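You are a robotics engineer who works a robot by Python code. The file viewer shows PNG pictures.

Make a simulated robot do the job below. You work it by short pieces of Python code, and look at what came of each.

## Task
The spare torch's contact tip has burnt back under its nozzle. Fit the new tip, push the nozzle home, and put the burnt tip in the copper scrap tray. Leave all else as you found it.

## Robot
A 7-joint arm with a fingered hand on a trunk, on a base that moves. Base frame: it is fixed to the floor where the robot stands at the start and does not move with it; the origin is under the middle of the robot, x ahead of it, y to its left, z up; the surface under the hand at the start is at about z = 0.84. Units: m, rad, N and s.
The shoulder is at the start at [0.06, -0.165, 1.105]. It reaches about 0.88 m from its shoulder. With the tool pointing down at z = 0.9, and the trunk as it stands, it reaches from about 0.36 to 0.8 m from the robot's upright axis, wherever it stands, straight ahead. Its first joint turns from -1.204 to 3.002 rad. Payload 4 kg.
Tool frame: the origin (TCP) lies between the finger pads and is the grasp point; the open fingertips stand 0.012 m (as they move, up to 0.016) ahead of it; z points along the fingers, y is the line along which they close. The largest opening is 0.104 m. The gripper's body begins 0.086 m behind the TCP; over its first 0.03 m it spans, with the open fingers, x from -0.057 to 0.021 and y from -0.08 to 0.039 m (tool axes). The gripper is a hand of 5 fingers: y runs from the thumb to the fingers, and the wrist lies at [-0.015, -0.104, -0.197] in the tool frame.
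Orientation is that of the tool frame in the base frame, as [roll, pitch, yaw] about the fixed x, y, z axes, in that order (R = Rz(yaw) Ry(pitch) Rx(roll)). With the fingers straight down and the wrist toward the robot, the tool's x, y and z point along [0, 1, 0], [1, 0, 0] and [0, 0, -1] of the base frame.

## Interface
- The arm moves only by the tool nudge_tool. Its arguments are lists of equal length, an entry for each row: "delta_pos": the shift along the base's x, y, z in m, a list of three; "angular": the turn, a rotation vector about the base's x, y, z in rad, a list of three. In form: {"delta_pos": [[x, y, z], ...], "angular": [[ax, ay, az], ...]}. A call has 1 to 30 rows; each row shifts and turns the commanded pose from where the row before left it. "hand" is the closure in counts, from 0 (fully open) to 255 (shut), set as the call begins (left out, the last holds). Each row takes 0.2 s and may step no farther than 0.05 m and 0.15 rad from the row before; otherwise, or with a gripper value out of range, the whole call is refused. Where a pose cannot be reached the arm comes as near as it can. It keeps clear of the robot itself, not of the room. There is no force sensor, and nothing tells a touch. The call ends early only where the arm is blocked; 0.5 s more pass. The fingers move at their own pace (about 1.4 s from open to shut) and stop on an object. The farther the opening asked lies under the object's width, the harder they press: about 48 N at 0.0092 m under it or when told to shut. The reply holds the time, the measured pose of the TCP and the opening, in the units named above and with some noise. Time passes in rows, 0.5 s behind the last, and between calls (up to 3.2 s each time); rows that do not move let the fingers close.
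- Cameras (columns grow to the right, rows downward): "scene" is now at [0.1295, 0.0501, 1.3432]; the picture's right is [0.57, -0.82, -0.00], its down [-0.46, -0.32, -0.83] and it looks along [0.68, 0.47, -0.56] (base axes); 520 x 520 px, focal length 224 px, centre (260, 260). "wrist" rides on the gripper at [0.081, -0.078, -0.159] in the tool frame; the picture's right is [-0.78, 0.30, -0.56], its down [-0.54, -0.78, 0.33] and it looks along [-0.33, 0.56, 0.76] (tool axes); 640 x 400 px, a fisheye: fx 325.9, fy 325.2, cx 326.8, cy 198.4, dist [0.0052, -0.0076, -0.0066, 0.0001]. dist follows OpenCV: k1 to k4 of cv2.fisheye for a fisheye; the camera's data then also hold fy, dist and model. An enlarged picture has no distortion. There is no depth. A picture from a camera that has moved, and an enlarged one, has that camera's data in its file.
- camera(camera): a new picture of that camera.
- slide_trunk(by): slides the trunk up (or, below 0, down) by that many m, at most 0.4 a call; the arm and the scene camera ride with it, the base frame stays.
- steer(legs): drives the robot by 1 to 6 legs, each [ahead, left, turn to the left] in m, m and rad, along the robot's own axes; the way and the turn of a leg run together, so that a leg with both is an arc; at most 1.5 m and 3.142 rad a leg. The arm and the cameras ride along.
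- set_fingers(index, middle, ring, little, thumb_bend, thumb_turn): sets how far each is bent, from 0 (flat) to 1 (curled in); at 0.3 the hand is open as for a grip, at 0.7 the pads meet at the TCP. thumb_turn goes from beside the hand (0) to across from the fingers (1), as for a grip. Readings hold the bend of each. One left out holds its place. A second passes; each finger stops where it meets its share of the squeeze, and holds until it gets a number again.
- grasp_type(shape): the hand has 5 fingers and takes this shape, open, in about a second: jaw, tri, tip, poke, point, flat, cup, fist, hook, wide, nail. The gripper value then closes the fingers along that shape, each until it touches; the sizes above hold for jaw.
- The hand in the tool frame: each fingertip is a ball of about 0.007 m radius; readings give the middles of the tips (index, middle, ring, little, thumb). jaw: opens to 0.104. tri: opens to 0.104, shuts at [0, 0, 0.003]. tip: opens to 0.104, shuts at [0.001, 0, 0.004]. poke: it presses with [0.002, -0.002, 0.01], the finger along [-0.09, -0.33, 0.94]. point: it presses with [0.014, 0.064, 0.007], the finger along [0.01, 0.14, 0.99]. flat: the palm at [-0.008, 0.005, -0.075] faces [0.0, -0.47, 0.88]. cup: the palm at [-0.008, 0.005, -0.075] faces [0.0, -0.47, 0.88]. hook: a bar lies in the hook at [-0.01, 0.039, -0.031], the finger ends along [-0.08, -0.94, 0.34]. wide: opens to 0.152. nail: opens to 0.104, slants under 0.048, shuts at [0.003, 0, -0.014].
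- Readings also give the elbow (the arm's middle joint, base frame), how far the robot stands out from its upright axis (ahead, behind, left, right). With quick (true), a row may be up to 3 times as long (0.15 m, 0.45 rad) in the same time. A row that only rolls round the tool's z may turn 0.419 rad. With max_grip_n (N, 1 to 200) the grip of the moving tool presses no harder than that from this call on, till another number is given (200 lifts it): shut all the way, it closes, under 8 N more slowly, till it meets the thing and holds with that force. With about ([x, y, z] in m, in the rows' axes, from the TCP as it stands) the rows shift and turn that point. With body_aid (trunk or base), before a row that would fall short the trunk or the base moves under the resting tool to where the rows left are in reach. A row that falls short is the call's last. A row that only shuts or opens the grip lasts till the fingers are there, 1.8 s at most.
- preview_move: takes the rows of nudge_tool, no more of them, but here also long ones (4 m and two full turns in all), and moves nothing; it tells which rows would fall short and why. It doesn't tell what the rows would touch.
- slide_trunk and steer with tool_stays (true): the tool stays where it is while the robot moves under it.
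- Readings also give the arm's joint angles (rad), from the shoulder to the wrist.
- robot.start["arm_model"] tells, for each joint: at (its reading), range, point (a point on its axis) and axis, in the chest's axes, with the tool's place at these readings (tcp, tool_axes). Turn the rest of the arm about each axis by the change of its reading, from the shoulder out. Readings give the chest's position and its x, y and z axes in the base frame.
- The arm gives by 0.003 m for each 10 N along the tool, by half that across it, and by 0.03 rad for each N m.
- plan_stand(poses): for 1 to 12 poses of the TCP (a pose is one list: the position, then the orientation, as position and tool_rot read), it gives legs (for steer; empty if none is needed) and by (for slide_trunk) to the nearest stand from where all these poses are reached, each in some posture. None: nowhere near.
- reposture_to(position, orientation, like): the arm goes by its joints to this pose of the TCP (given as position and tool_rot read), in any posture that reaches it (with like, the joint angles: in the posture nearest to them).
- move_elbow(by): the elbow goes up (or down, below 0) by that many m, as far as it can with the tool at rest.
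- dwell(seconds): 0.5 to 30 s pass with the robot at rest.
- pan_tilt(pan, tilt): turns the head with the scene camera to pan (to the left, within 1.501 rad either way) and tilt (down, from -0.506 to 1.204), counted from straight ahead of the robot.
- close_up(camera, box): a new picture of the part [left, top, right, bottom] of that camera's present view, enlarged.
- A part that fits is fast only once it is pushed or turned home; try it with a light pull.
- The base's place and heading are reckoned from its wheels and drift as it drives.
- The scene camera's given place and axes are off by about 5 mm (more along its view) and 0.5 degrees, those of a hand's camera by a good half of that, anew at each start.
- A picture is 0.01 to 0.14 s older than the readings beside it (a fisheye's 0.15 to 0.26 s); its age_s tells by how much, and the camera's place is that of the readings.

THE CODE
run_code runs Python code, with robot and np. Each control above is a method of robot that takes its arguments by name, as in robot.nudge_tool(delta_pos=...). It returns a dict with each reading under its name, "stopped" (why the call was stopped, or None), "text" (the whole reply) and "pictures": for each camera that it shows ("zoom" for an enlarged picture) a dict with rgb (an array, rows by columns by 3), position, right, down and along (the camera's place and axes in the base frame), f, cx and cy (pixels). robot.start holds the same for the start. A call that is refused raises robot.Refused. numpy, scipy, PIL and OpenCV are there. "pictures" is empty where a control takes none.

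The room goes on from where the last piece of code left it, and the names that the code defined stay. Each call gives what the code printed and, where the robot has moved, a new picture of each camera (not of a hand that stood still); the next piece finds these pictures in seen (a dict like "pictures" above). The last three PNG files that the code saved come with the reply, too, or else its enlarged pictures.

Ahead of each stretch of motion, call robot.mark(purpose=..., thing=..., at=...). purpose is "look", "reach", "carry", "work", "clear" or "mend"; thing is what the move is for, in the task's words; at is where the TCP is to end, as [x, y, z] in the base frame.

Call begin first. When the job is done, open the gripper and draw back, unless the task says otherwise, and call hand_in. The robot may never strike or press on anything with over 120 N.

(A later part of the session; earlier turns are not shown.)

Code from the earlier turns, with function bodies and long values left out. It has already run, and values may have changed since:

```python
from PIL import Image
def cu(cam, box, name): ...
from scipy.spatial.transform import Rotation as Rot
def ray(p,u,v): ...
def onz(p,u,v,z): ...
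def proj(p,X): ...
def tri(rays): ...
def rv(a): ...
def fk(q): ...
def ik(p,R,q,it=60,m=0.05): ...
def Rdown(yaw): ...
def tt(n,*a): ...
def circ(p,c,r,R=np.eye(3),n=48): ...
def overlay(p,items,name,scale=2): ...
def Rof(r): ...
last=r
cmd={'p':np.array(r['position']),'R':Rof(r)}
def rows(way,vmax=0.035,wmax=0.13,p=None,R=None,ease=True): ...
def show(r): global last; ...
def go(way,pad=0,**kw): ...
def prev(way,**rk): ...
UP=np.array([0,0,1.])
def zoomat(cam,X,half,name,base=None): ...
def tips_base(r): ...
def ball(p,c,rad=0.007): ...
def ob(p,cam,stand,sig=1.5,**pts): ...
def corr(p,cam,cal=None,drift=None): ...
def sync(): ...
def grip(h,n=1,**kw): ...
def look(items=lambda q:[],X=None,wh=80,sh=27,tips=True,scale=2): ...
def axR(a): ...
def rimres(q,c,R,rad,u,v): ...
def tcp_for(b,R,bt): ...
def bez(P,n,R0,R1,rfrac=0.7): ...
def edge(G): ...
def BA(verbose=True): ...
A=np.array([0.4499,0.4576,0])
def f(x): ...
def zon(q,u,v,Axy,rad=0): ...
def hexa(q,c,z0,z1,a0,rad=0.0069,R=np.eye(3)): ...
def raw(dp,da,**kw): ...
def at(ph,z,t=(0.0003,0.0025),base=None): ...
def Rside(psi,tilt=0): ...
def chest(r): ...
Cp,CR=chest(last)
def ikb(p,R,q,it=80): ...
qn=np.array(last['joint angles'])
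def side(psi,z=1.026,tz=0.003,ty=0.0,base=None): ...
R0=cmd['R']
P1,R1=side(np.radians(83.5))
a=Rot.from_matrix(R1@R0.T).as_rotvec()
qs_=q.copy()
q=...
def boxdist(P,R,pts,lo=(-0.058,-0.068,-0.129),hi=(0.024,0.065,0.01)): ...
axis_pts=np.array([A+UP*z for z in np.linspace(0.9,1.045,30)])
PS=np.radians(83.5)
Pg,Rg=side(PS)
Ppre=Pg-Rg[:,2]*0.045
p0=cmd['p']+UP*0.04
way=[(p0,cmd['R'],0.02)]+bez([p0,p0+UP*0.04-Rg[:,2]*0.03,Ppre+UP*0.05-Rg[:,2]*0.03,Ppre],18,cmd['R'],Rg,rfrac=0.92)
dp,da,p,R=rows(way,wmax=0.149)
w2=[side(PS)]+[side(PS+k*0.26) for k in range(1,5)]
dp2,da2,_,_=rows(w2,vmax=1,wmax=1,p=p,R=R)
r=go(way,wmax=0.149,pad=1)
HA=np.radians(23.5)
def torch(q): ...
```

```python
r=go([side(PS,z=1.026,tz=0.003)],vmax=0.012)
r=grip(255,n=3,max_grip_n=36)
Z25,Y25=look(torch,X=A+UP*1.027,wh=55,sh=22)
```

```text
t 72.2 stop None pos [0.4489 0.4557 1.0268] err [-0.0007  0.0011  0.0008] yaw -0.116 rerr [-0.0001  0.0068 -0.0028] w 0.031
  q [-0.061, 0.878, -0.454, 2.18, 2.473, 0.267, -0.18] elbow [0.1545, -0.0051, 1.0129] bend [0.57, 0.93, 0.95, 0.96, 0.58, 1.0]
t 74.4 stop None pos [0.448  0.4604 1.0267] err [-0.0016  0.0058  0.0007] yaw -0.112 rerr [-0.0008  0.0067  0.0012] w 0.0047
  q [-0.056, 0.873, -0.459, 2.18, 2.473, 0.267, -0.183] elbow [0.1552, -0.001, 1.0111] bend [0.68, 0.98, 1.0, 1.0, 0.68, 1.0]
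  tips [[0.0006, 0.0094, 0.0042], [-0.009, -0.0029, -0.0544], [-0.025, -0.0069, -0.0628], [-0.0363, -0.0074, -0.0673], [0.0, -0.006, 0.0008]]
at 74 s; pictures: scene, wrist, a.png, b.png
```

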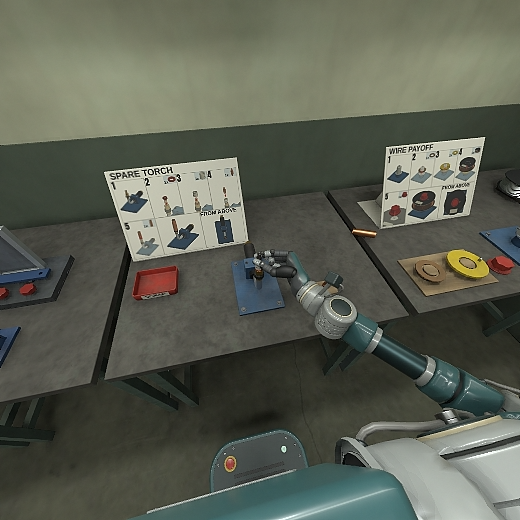

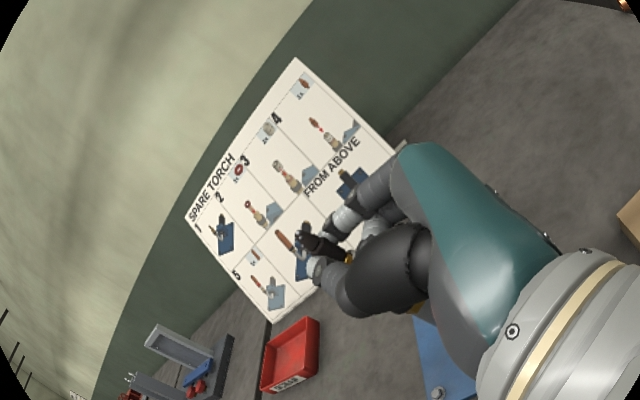

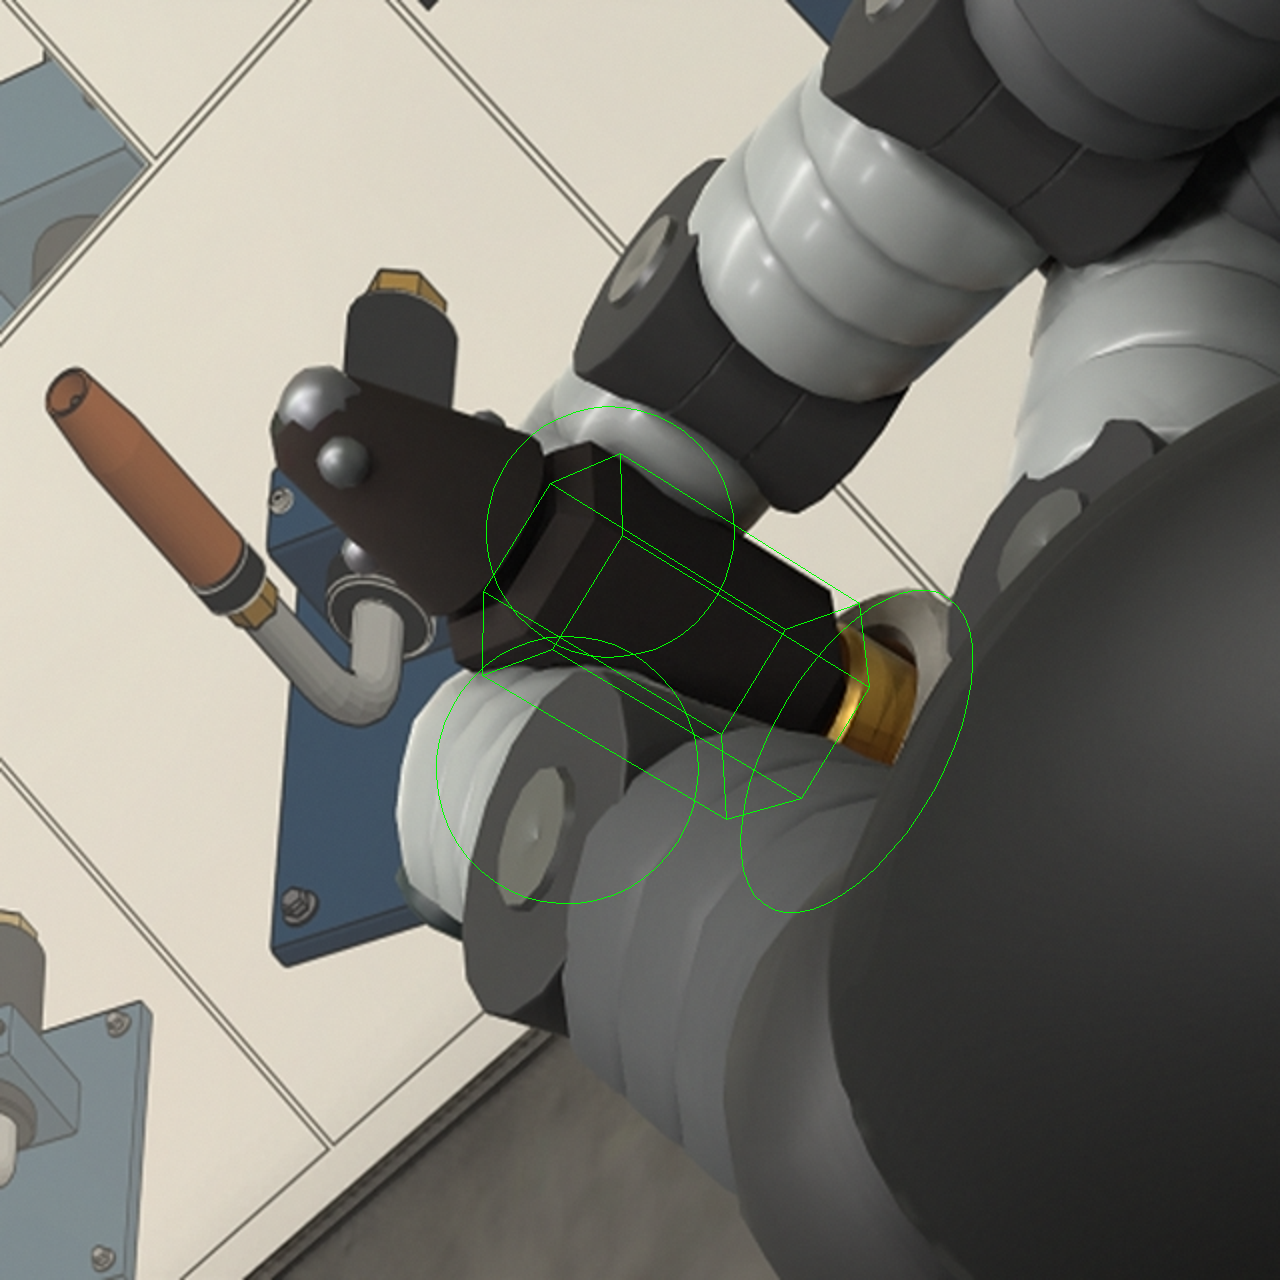

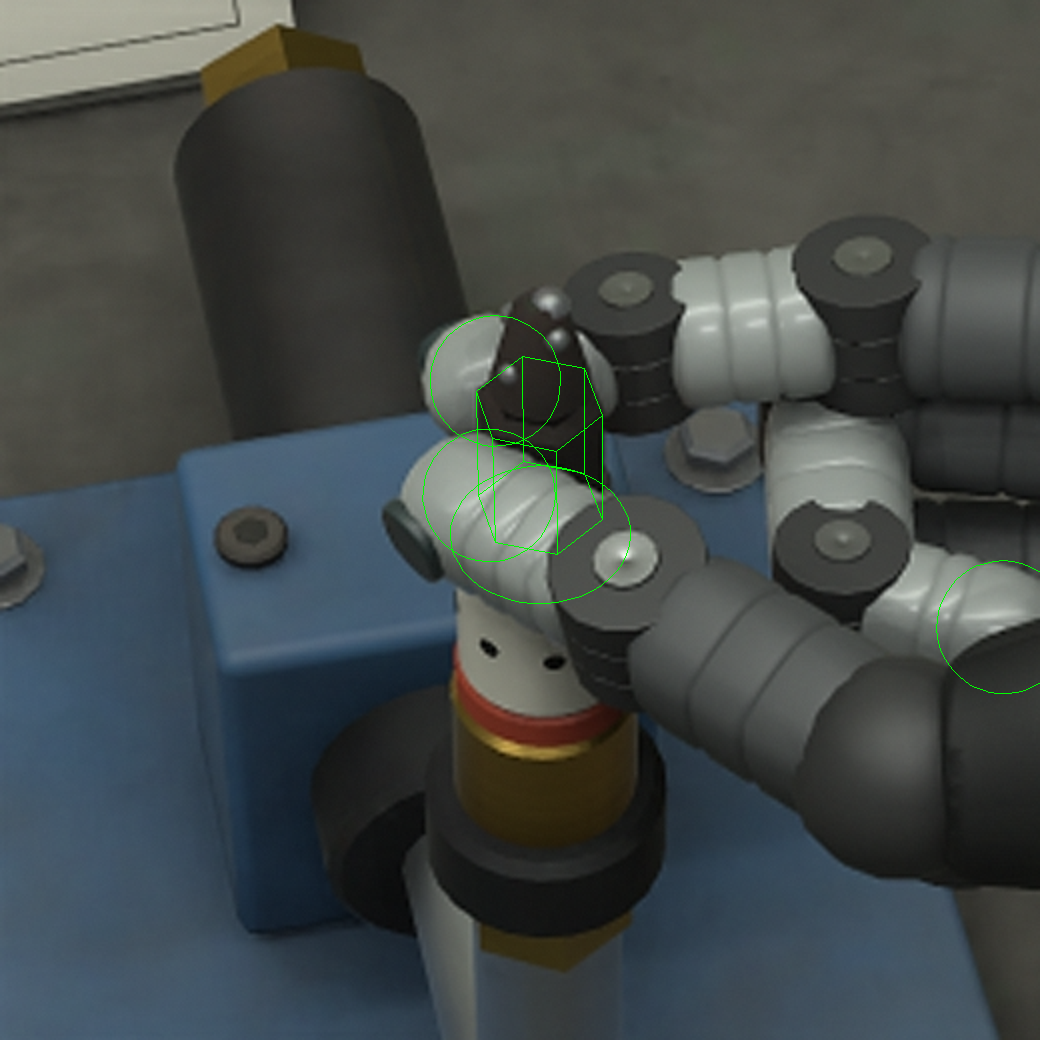

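```python
robot.mark(purpose='work',thing='burnt tip',at=side(PS+0.6,tz=0.007)[0].tolist())
r=go([side(PS,tz=0.007)]+[side(PS+0.149*k,tz=0.007) for k in range(1,5)],wmax=0.15,pad=1);print(r['fingertips'])
Z26,Y26=look(torch,X=A+UP*1.027,wh=55,sh=22,tips=False)
```

```text
t 75.8 stop None pos [0.4455 0.4586 1.0267] err [-0.0076  0.0072  0.0007] yaw 0.492 rerr [-0.0036  0.0013  0.0092] w 0.0047
  q [0.197, 0.874, -0.431, 1.803, 2.423, -0.628, 0.024] elbow [0.2094, 0.0187, 1.0215] bend [0.68, 1.0, 1.0, 1.0, 0.68, 1.0]
[[0.0006, 0.0094, 0.0042], [-0.0092, -0.0019, -0.0577], [-0.0244, -0.0041, -0.0654], [-0.037, -0.0063, -0.0697], [0.0006, -0.0062, 0.0004]]
at 76 s; pictures: scene, wrist, a.png, b.png
```

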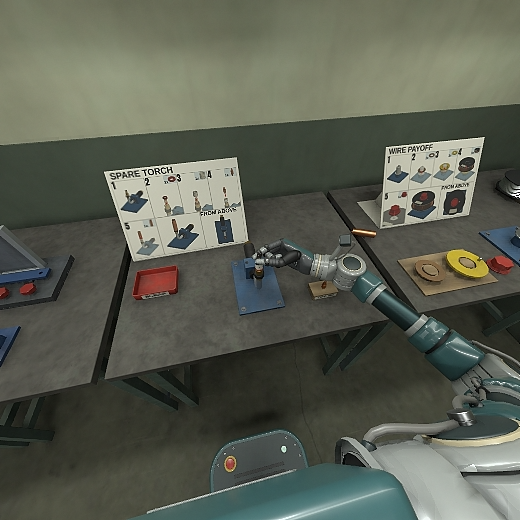

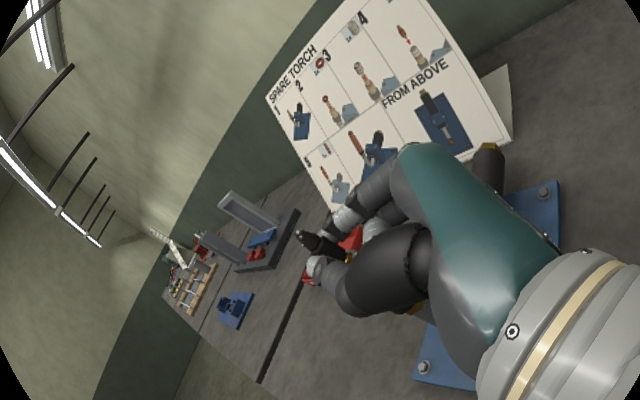

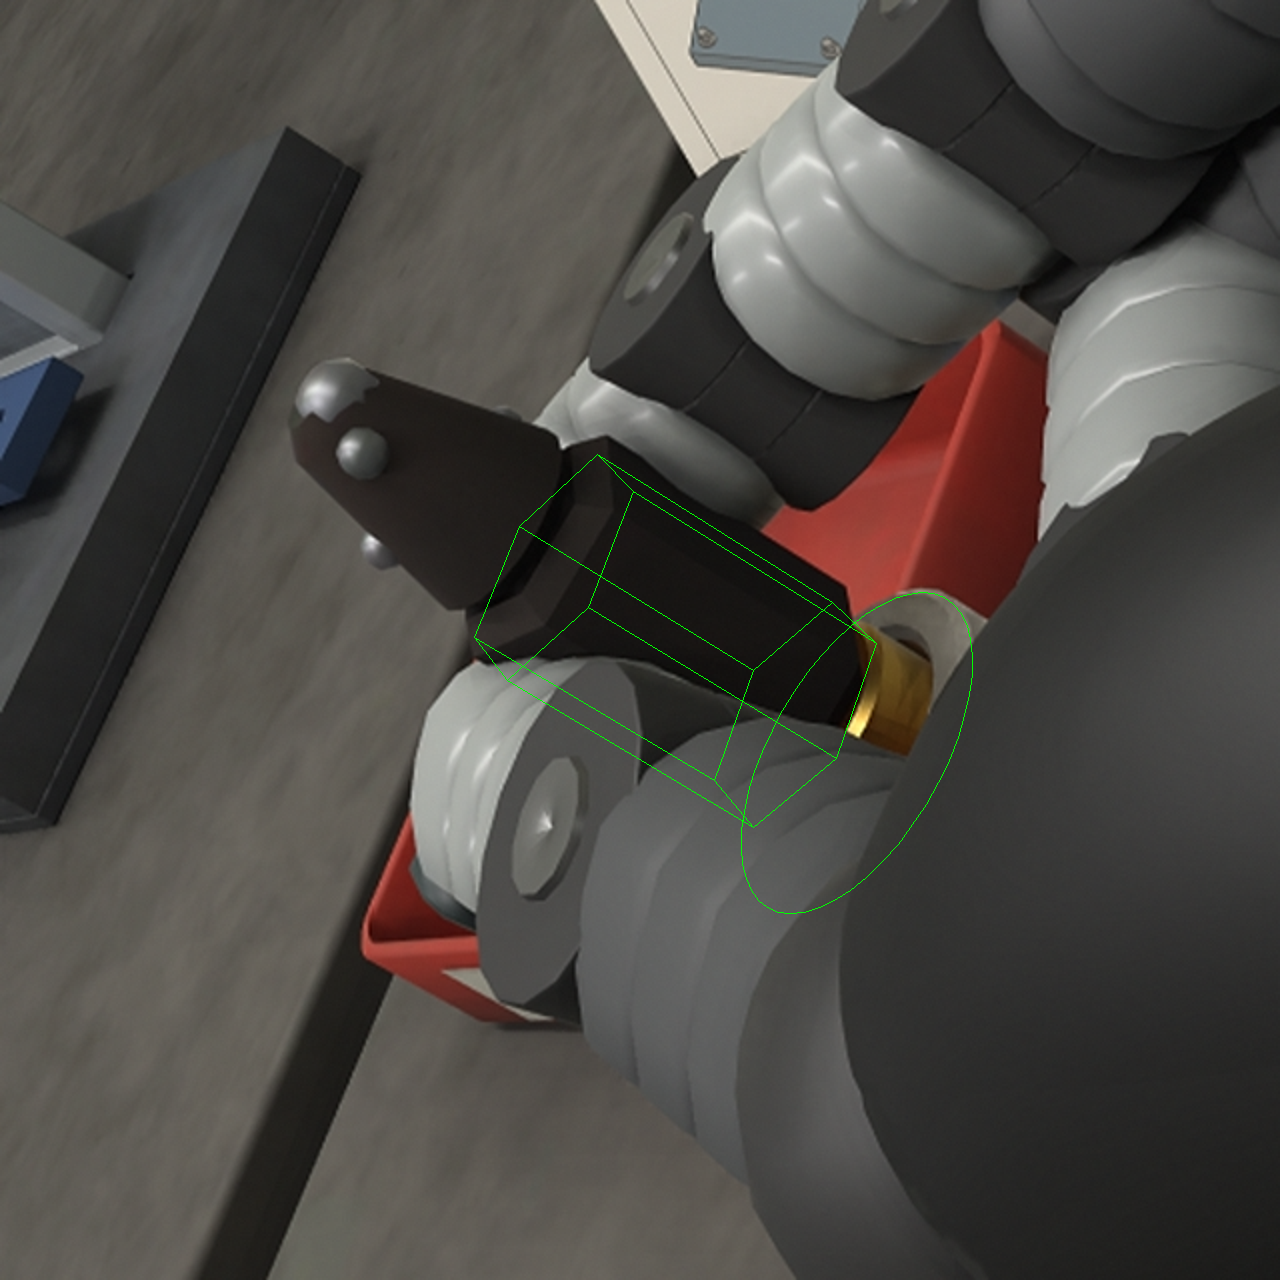

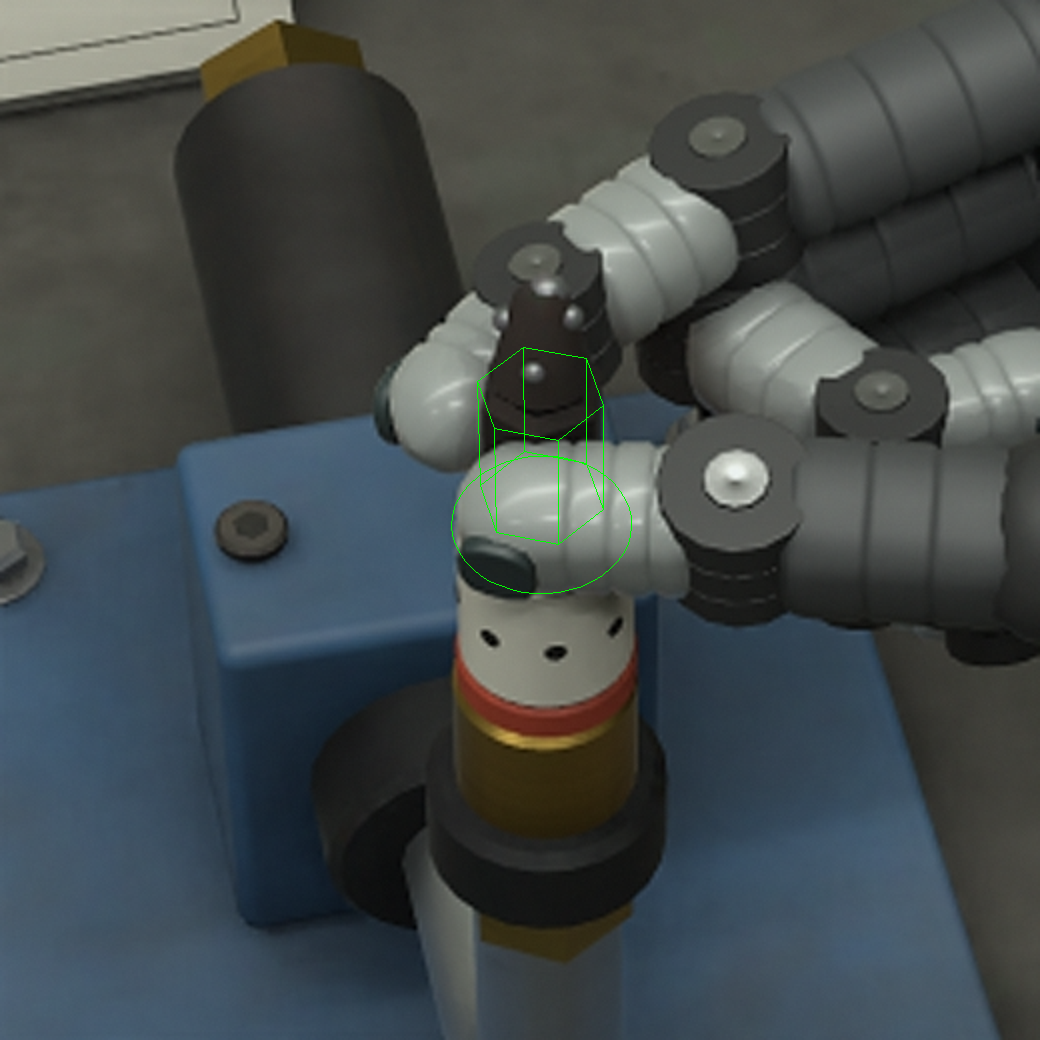

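```python
ps=PS+0.596
way=[side(ps+0.14*k,tz=0.007-0.008*min(1,k/3),ty=0.002*min(1,k/3)) for k in range(1,7)]
prev(way,wmax=0.15)
r=go(way,wmax=0.15,pad=1);print(r['fingertips'])
ps=ps+0.84;print(np.degrees(ps))
Z27,Y27=look(torch,X=A+UP*1.027,wh=55,sh=22,tips=False)
```

```text
6 every row is in reach
fingertips at the last pose, as now bent (base frame): [[0.447, 0.466, 1.028], [0.504, 0.44, 1.018], [0.51, 0.436, 1.002], [0.515, 0.433, 0.99], [0.446, 0.451, 1.027]]
t 77.4 stop None pos [0.4427 0.4555 1.0267] err [-0.0057 -0.0004  0.0007] yaw 1.323 rerr [ 0.0004 -0.0007  0.0002] w 0.0049
  q [0.782, 0.56, -0.712, 1.056, 2.409, -1.688, -0.047] elbow [0.326, 0.1524, 1.0399] bend [0.7, 1.0, 1.0, 1.0, 0.68, 1.0]
[[0.0027, 0.0069, 0.0032], [-0.0086, -0.0024, -0.0586], [-0.0244, -0.0041, -0.0654], [-0.037, -0.0063, -0.0697], [0.0006, -0.0062, 0.0004]]
165.7767393807862
at 77 s; pictures: scene, wrist, a.png, b.png
```

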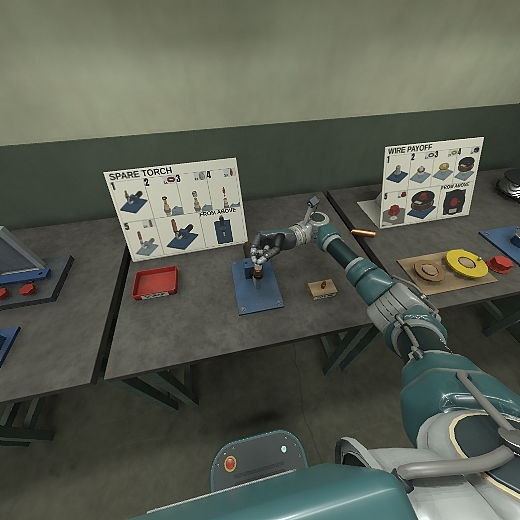

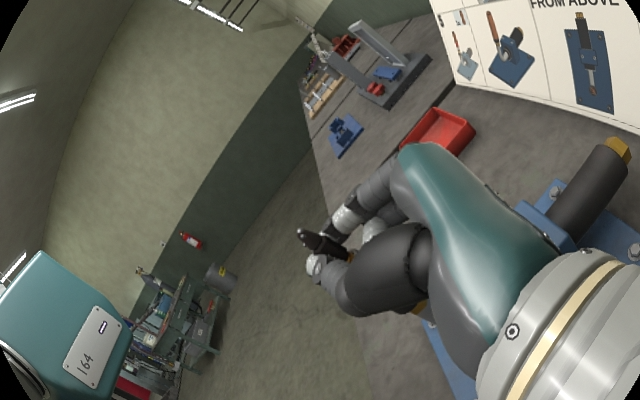

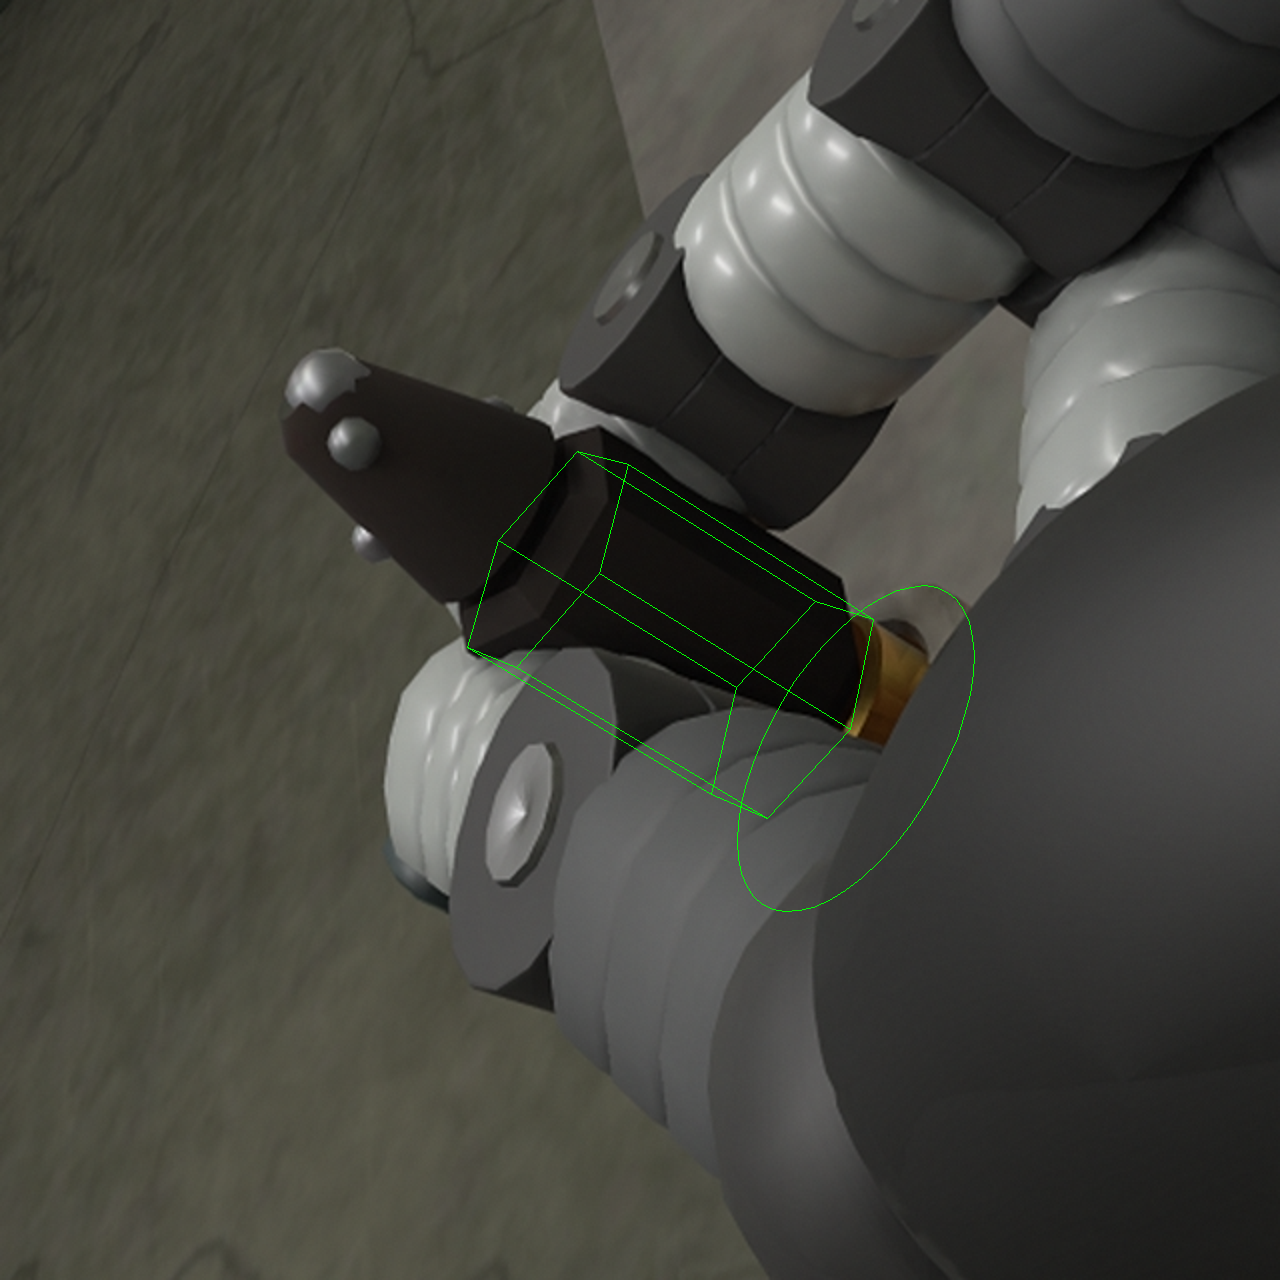

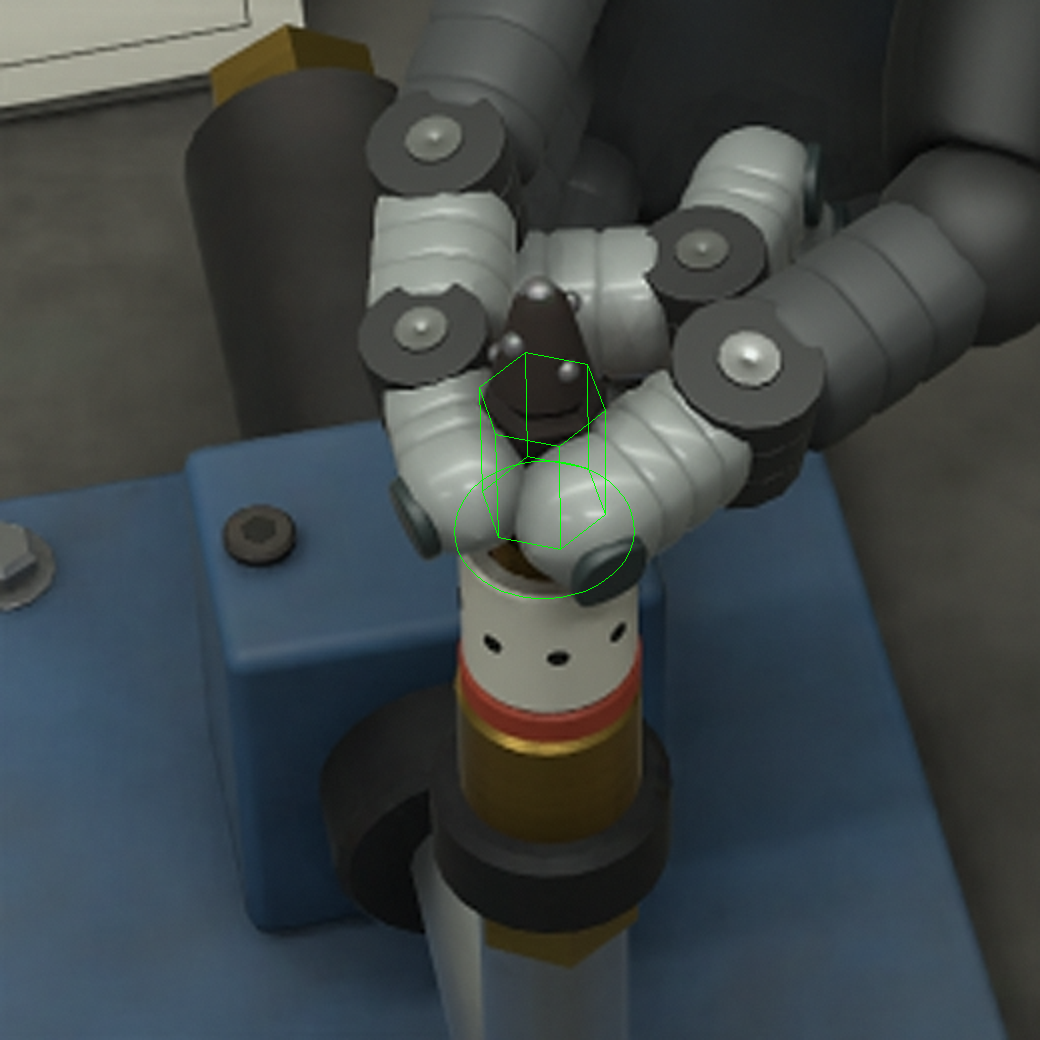

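```python
r=grip(170,n=3)
Z28,Y28=look(torch,X=A+UP*1.027,wh=55,sh=22,tips=False)
Y28b=zoomat('scene',A+UP*1.03,14,'c.png');Image.fromarray(Y28b['rgb']).resize((1040,1040),Image.BICUBIC).save('c.png')
```

```text
t 79.1 stop None pos [0.4486 0.4557 1.0267] err [ 0.0002 -0.0002  0.0007] yaw 1.320 rerr [ 0.0022 -0.0017 -0.0028] w 0.0363
  q [0.791, 0.557, -0.712, 1.044, 2.407, -1.691, -0.049] elbow [0.3312, 0.1543, 1.0404] bend [0.56, 0.93, 0.96, 0.96, 0.55, 1.0]
  tips [[-0.0005, 0.0254, 0.0042], [-0.0083, -0.003, -0.0469], [-0.0248, -0.0082, -0.0564], [-0.0371, -0.0087, -0.0621], [-0.0002, -0.0247, 0.0033]]
at 79 s; pictures: scene, wrist, a.png, b.png, c.png
```

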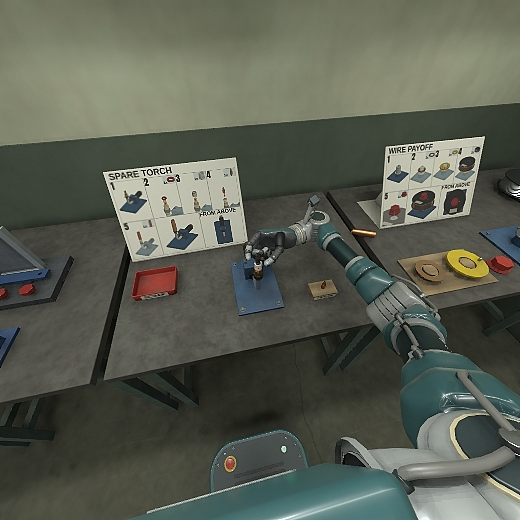

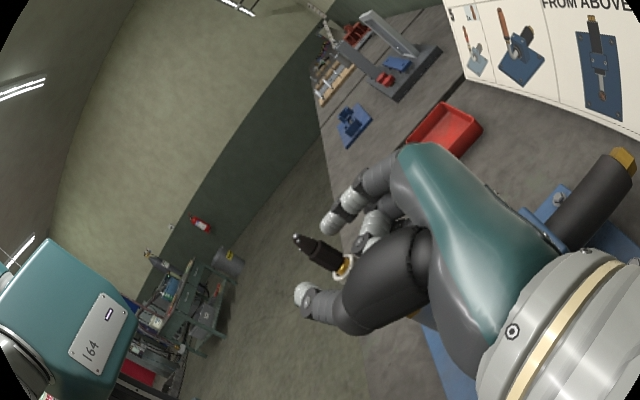

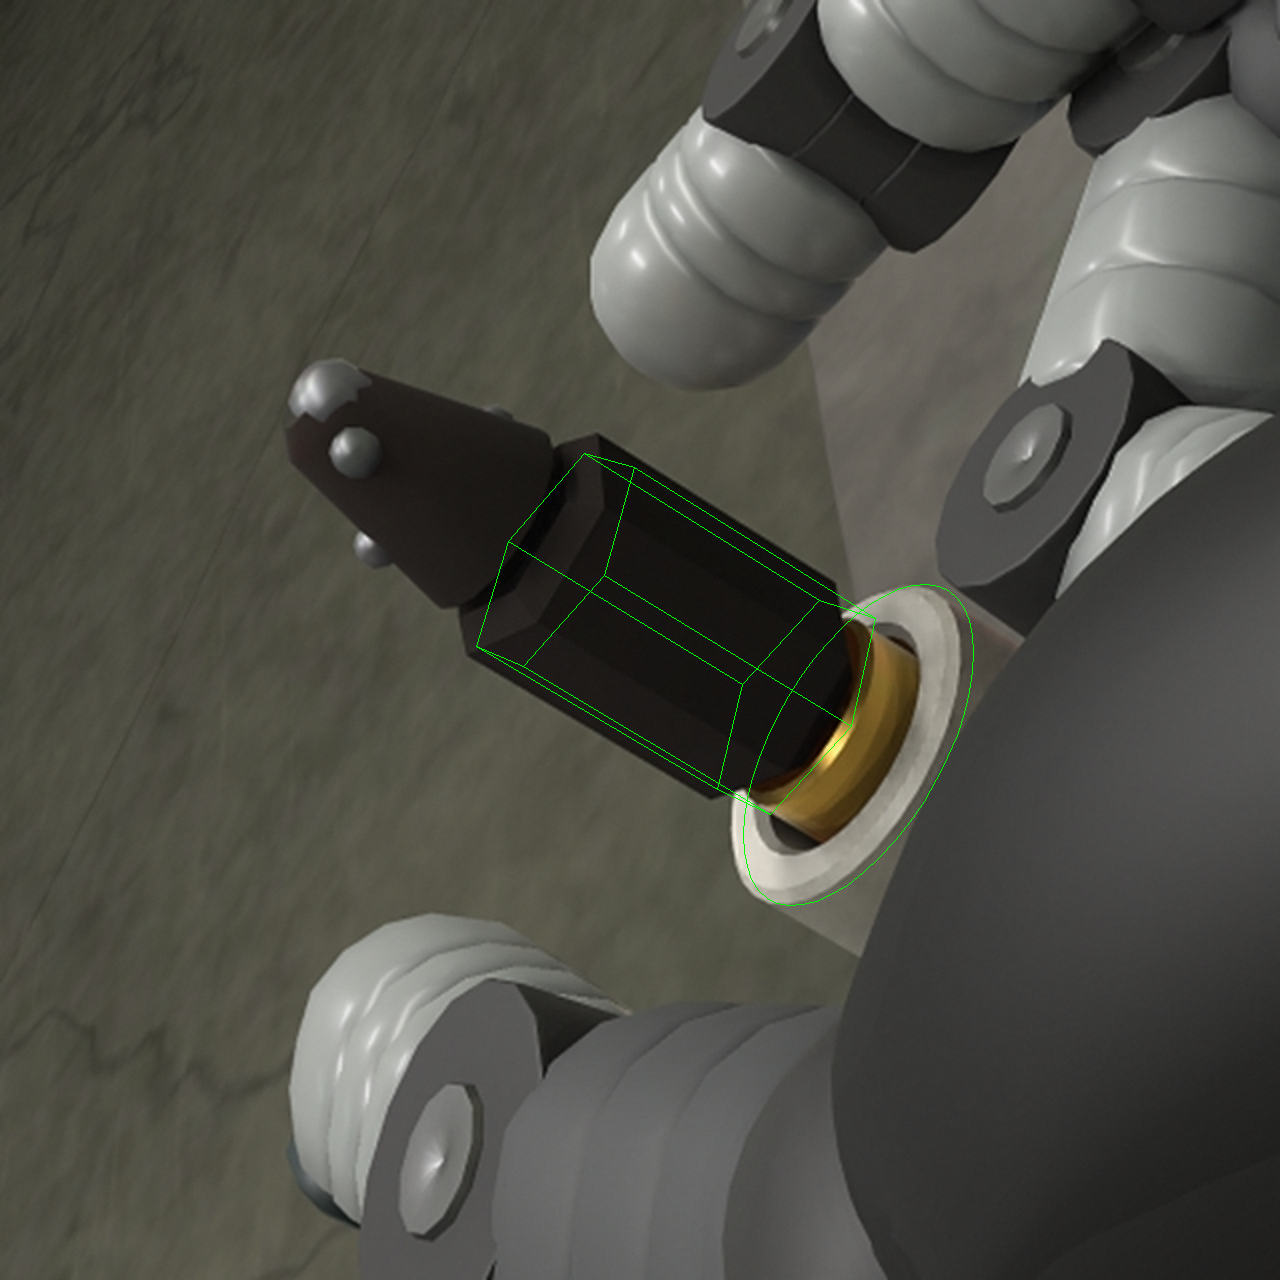

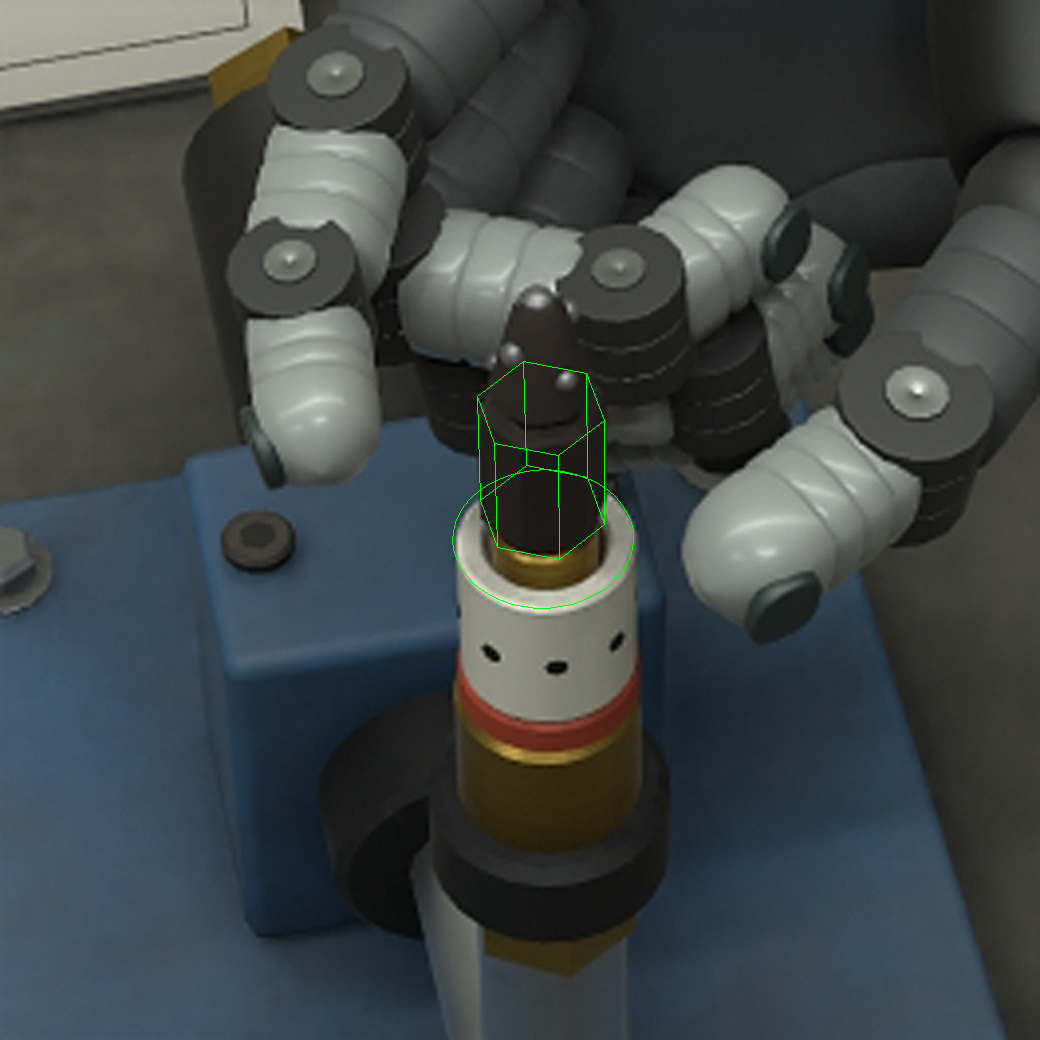

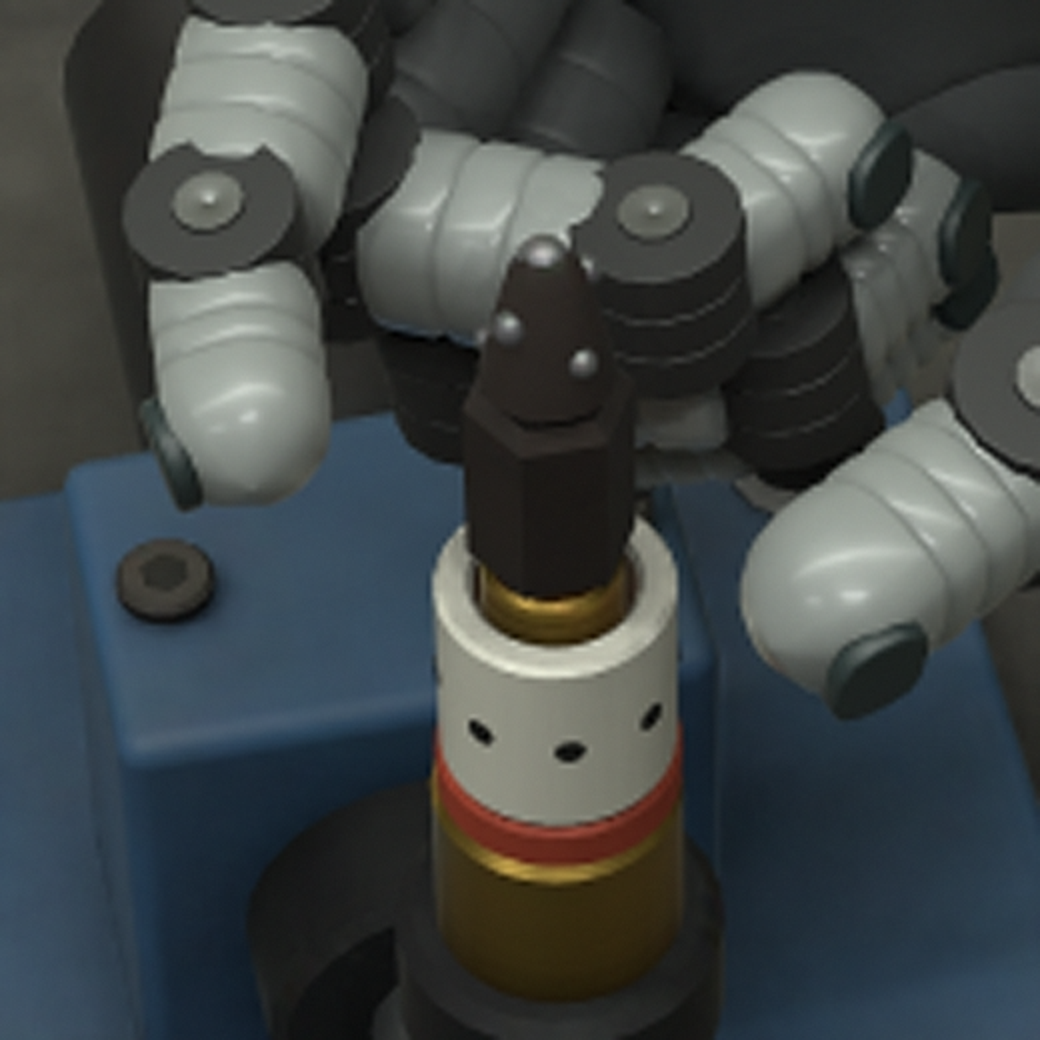

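```python
HA=np.radians(46.5)
PH=np.radians(-43.5)
def top(ph,z,base=None,t=(0.0005,0)): return at(ph,z,t,base)
Pe,Re=top(PH,1.066)
zt=cmd['R'][:,2]
p0=cmd['p']-zt*0.028+UP*0.012
way=[(p0,cmd['R'],0.016)]+bez([p0,p0-zt*0.02+UP*0.05,Pe+UP*0.03-zt*0.02,Pe],19,cmd['R'],Re,rfrac=0.97)
print([round(float(boxdist(w[0],w[1],axis_pts).min()),3) for w in way])
dp,da,p,R=rows(way,wmax=0.149);print(len(dp))
print(robot.preview_move(delta_pos=dp+[[0,0,-0.038]]+[[0,0,0]]*7,angular=da+[[0,0,0]]+[[0,0,4.19/7]]*7)['text'])
```

```text
[0.017, 0.019, 0.02, 0.023, 0.025, 0.027, 0.029, 0.03, 0.031, 0.032, 0.032, 0.031, 0.03, 0.028, 0.026, 0.023, 0.02, 0.017, 0.014, 0.011]
21
every row is in reach
fingertips at the last pose, as now bent (base frame): [[0.425, 0.451, 1.025], [0.45, 0.466, 1.075], [0.45, 0.484, 1.085], [0.447, 0.495, 1.09], [0.473, 0.465, 1.025]]
at 79 s; pictures: scene, wrist
```

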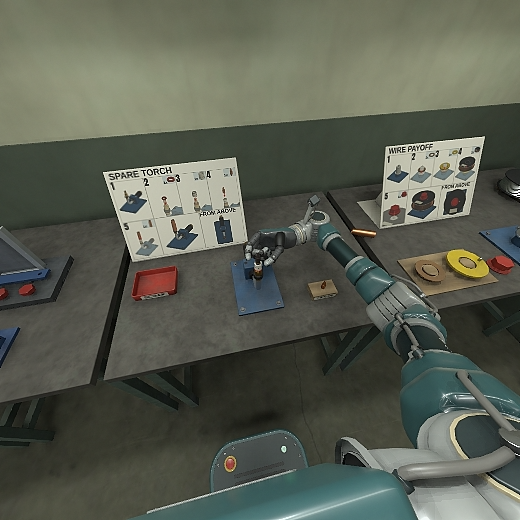

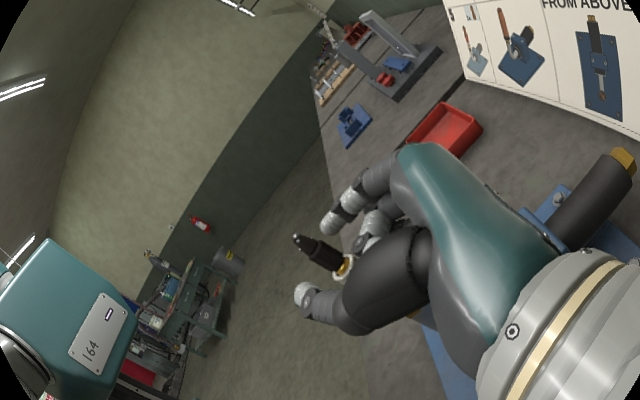

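```python
robot.mark(purpose='reach',thing='burnt tip',at=top(PH,1.028)[0].tolist())
r=go(way+[top(PH,1.0285)+(0.013,)],wmax=0.149,pad=1);print(r['fingertips'])
Z29,Y29=look(torch,X=A+UP*1.027,wh=55,sh=22)
```

```text
t 84.7 stop None pos [0.4491 0.4578 1.0274] err [-0.0005  0.0006 -0.0011] yaw -0.756 rerr [-0.004   0.0002  0.0034] w 0.0363
  q [1.752, 0.476, -1.819, 1.943, 1.286, -1.897, 2.506] elbow [0.4002, 0.2074, 1.2901] bend [0.56, 0.93, 0.95, 0.96, 0.55, 1.0]
[[-0.0005, 0.0254, 0.0042], [-0.0083, -0.003, -0.0469], [-0.0252, -0.0071, -0.0552], [-0.0371, -0.0087, -0.0621], [-0.0002, -0.0247, 0.0033]]
at 85 s; pictures: scene, wrist, a.png, b.png
```

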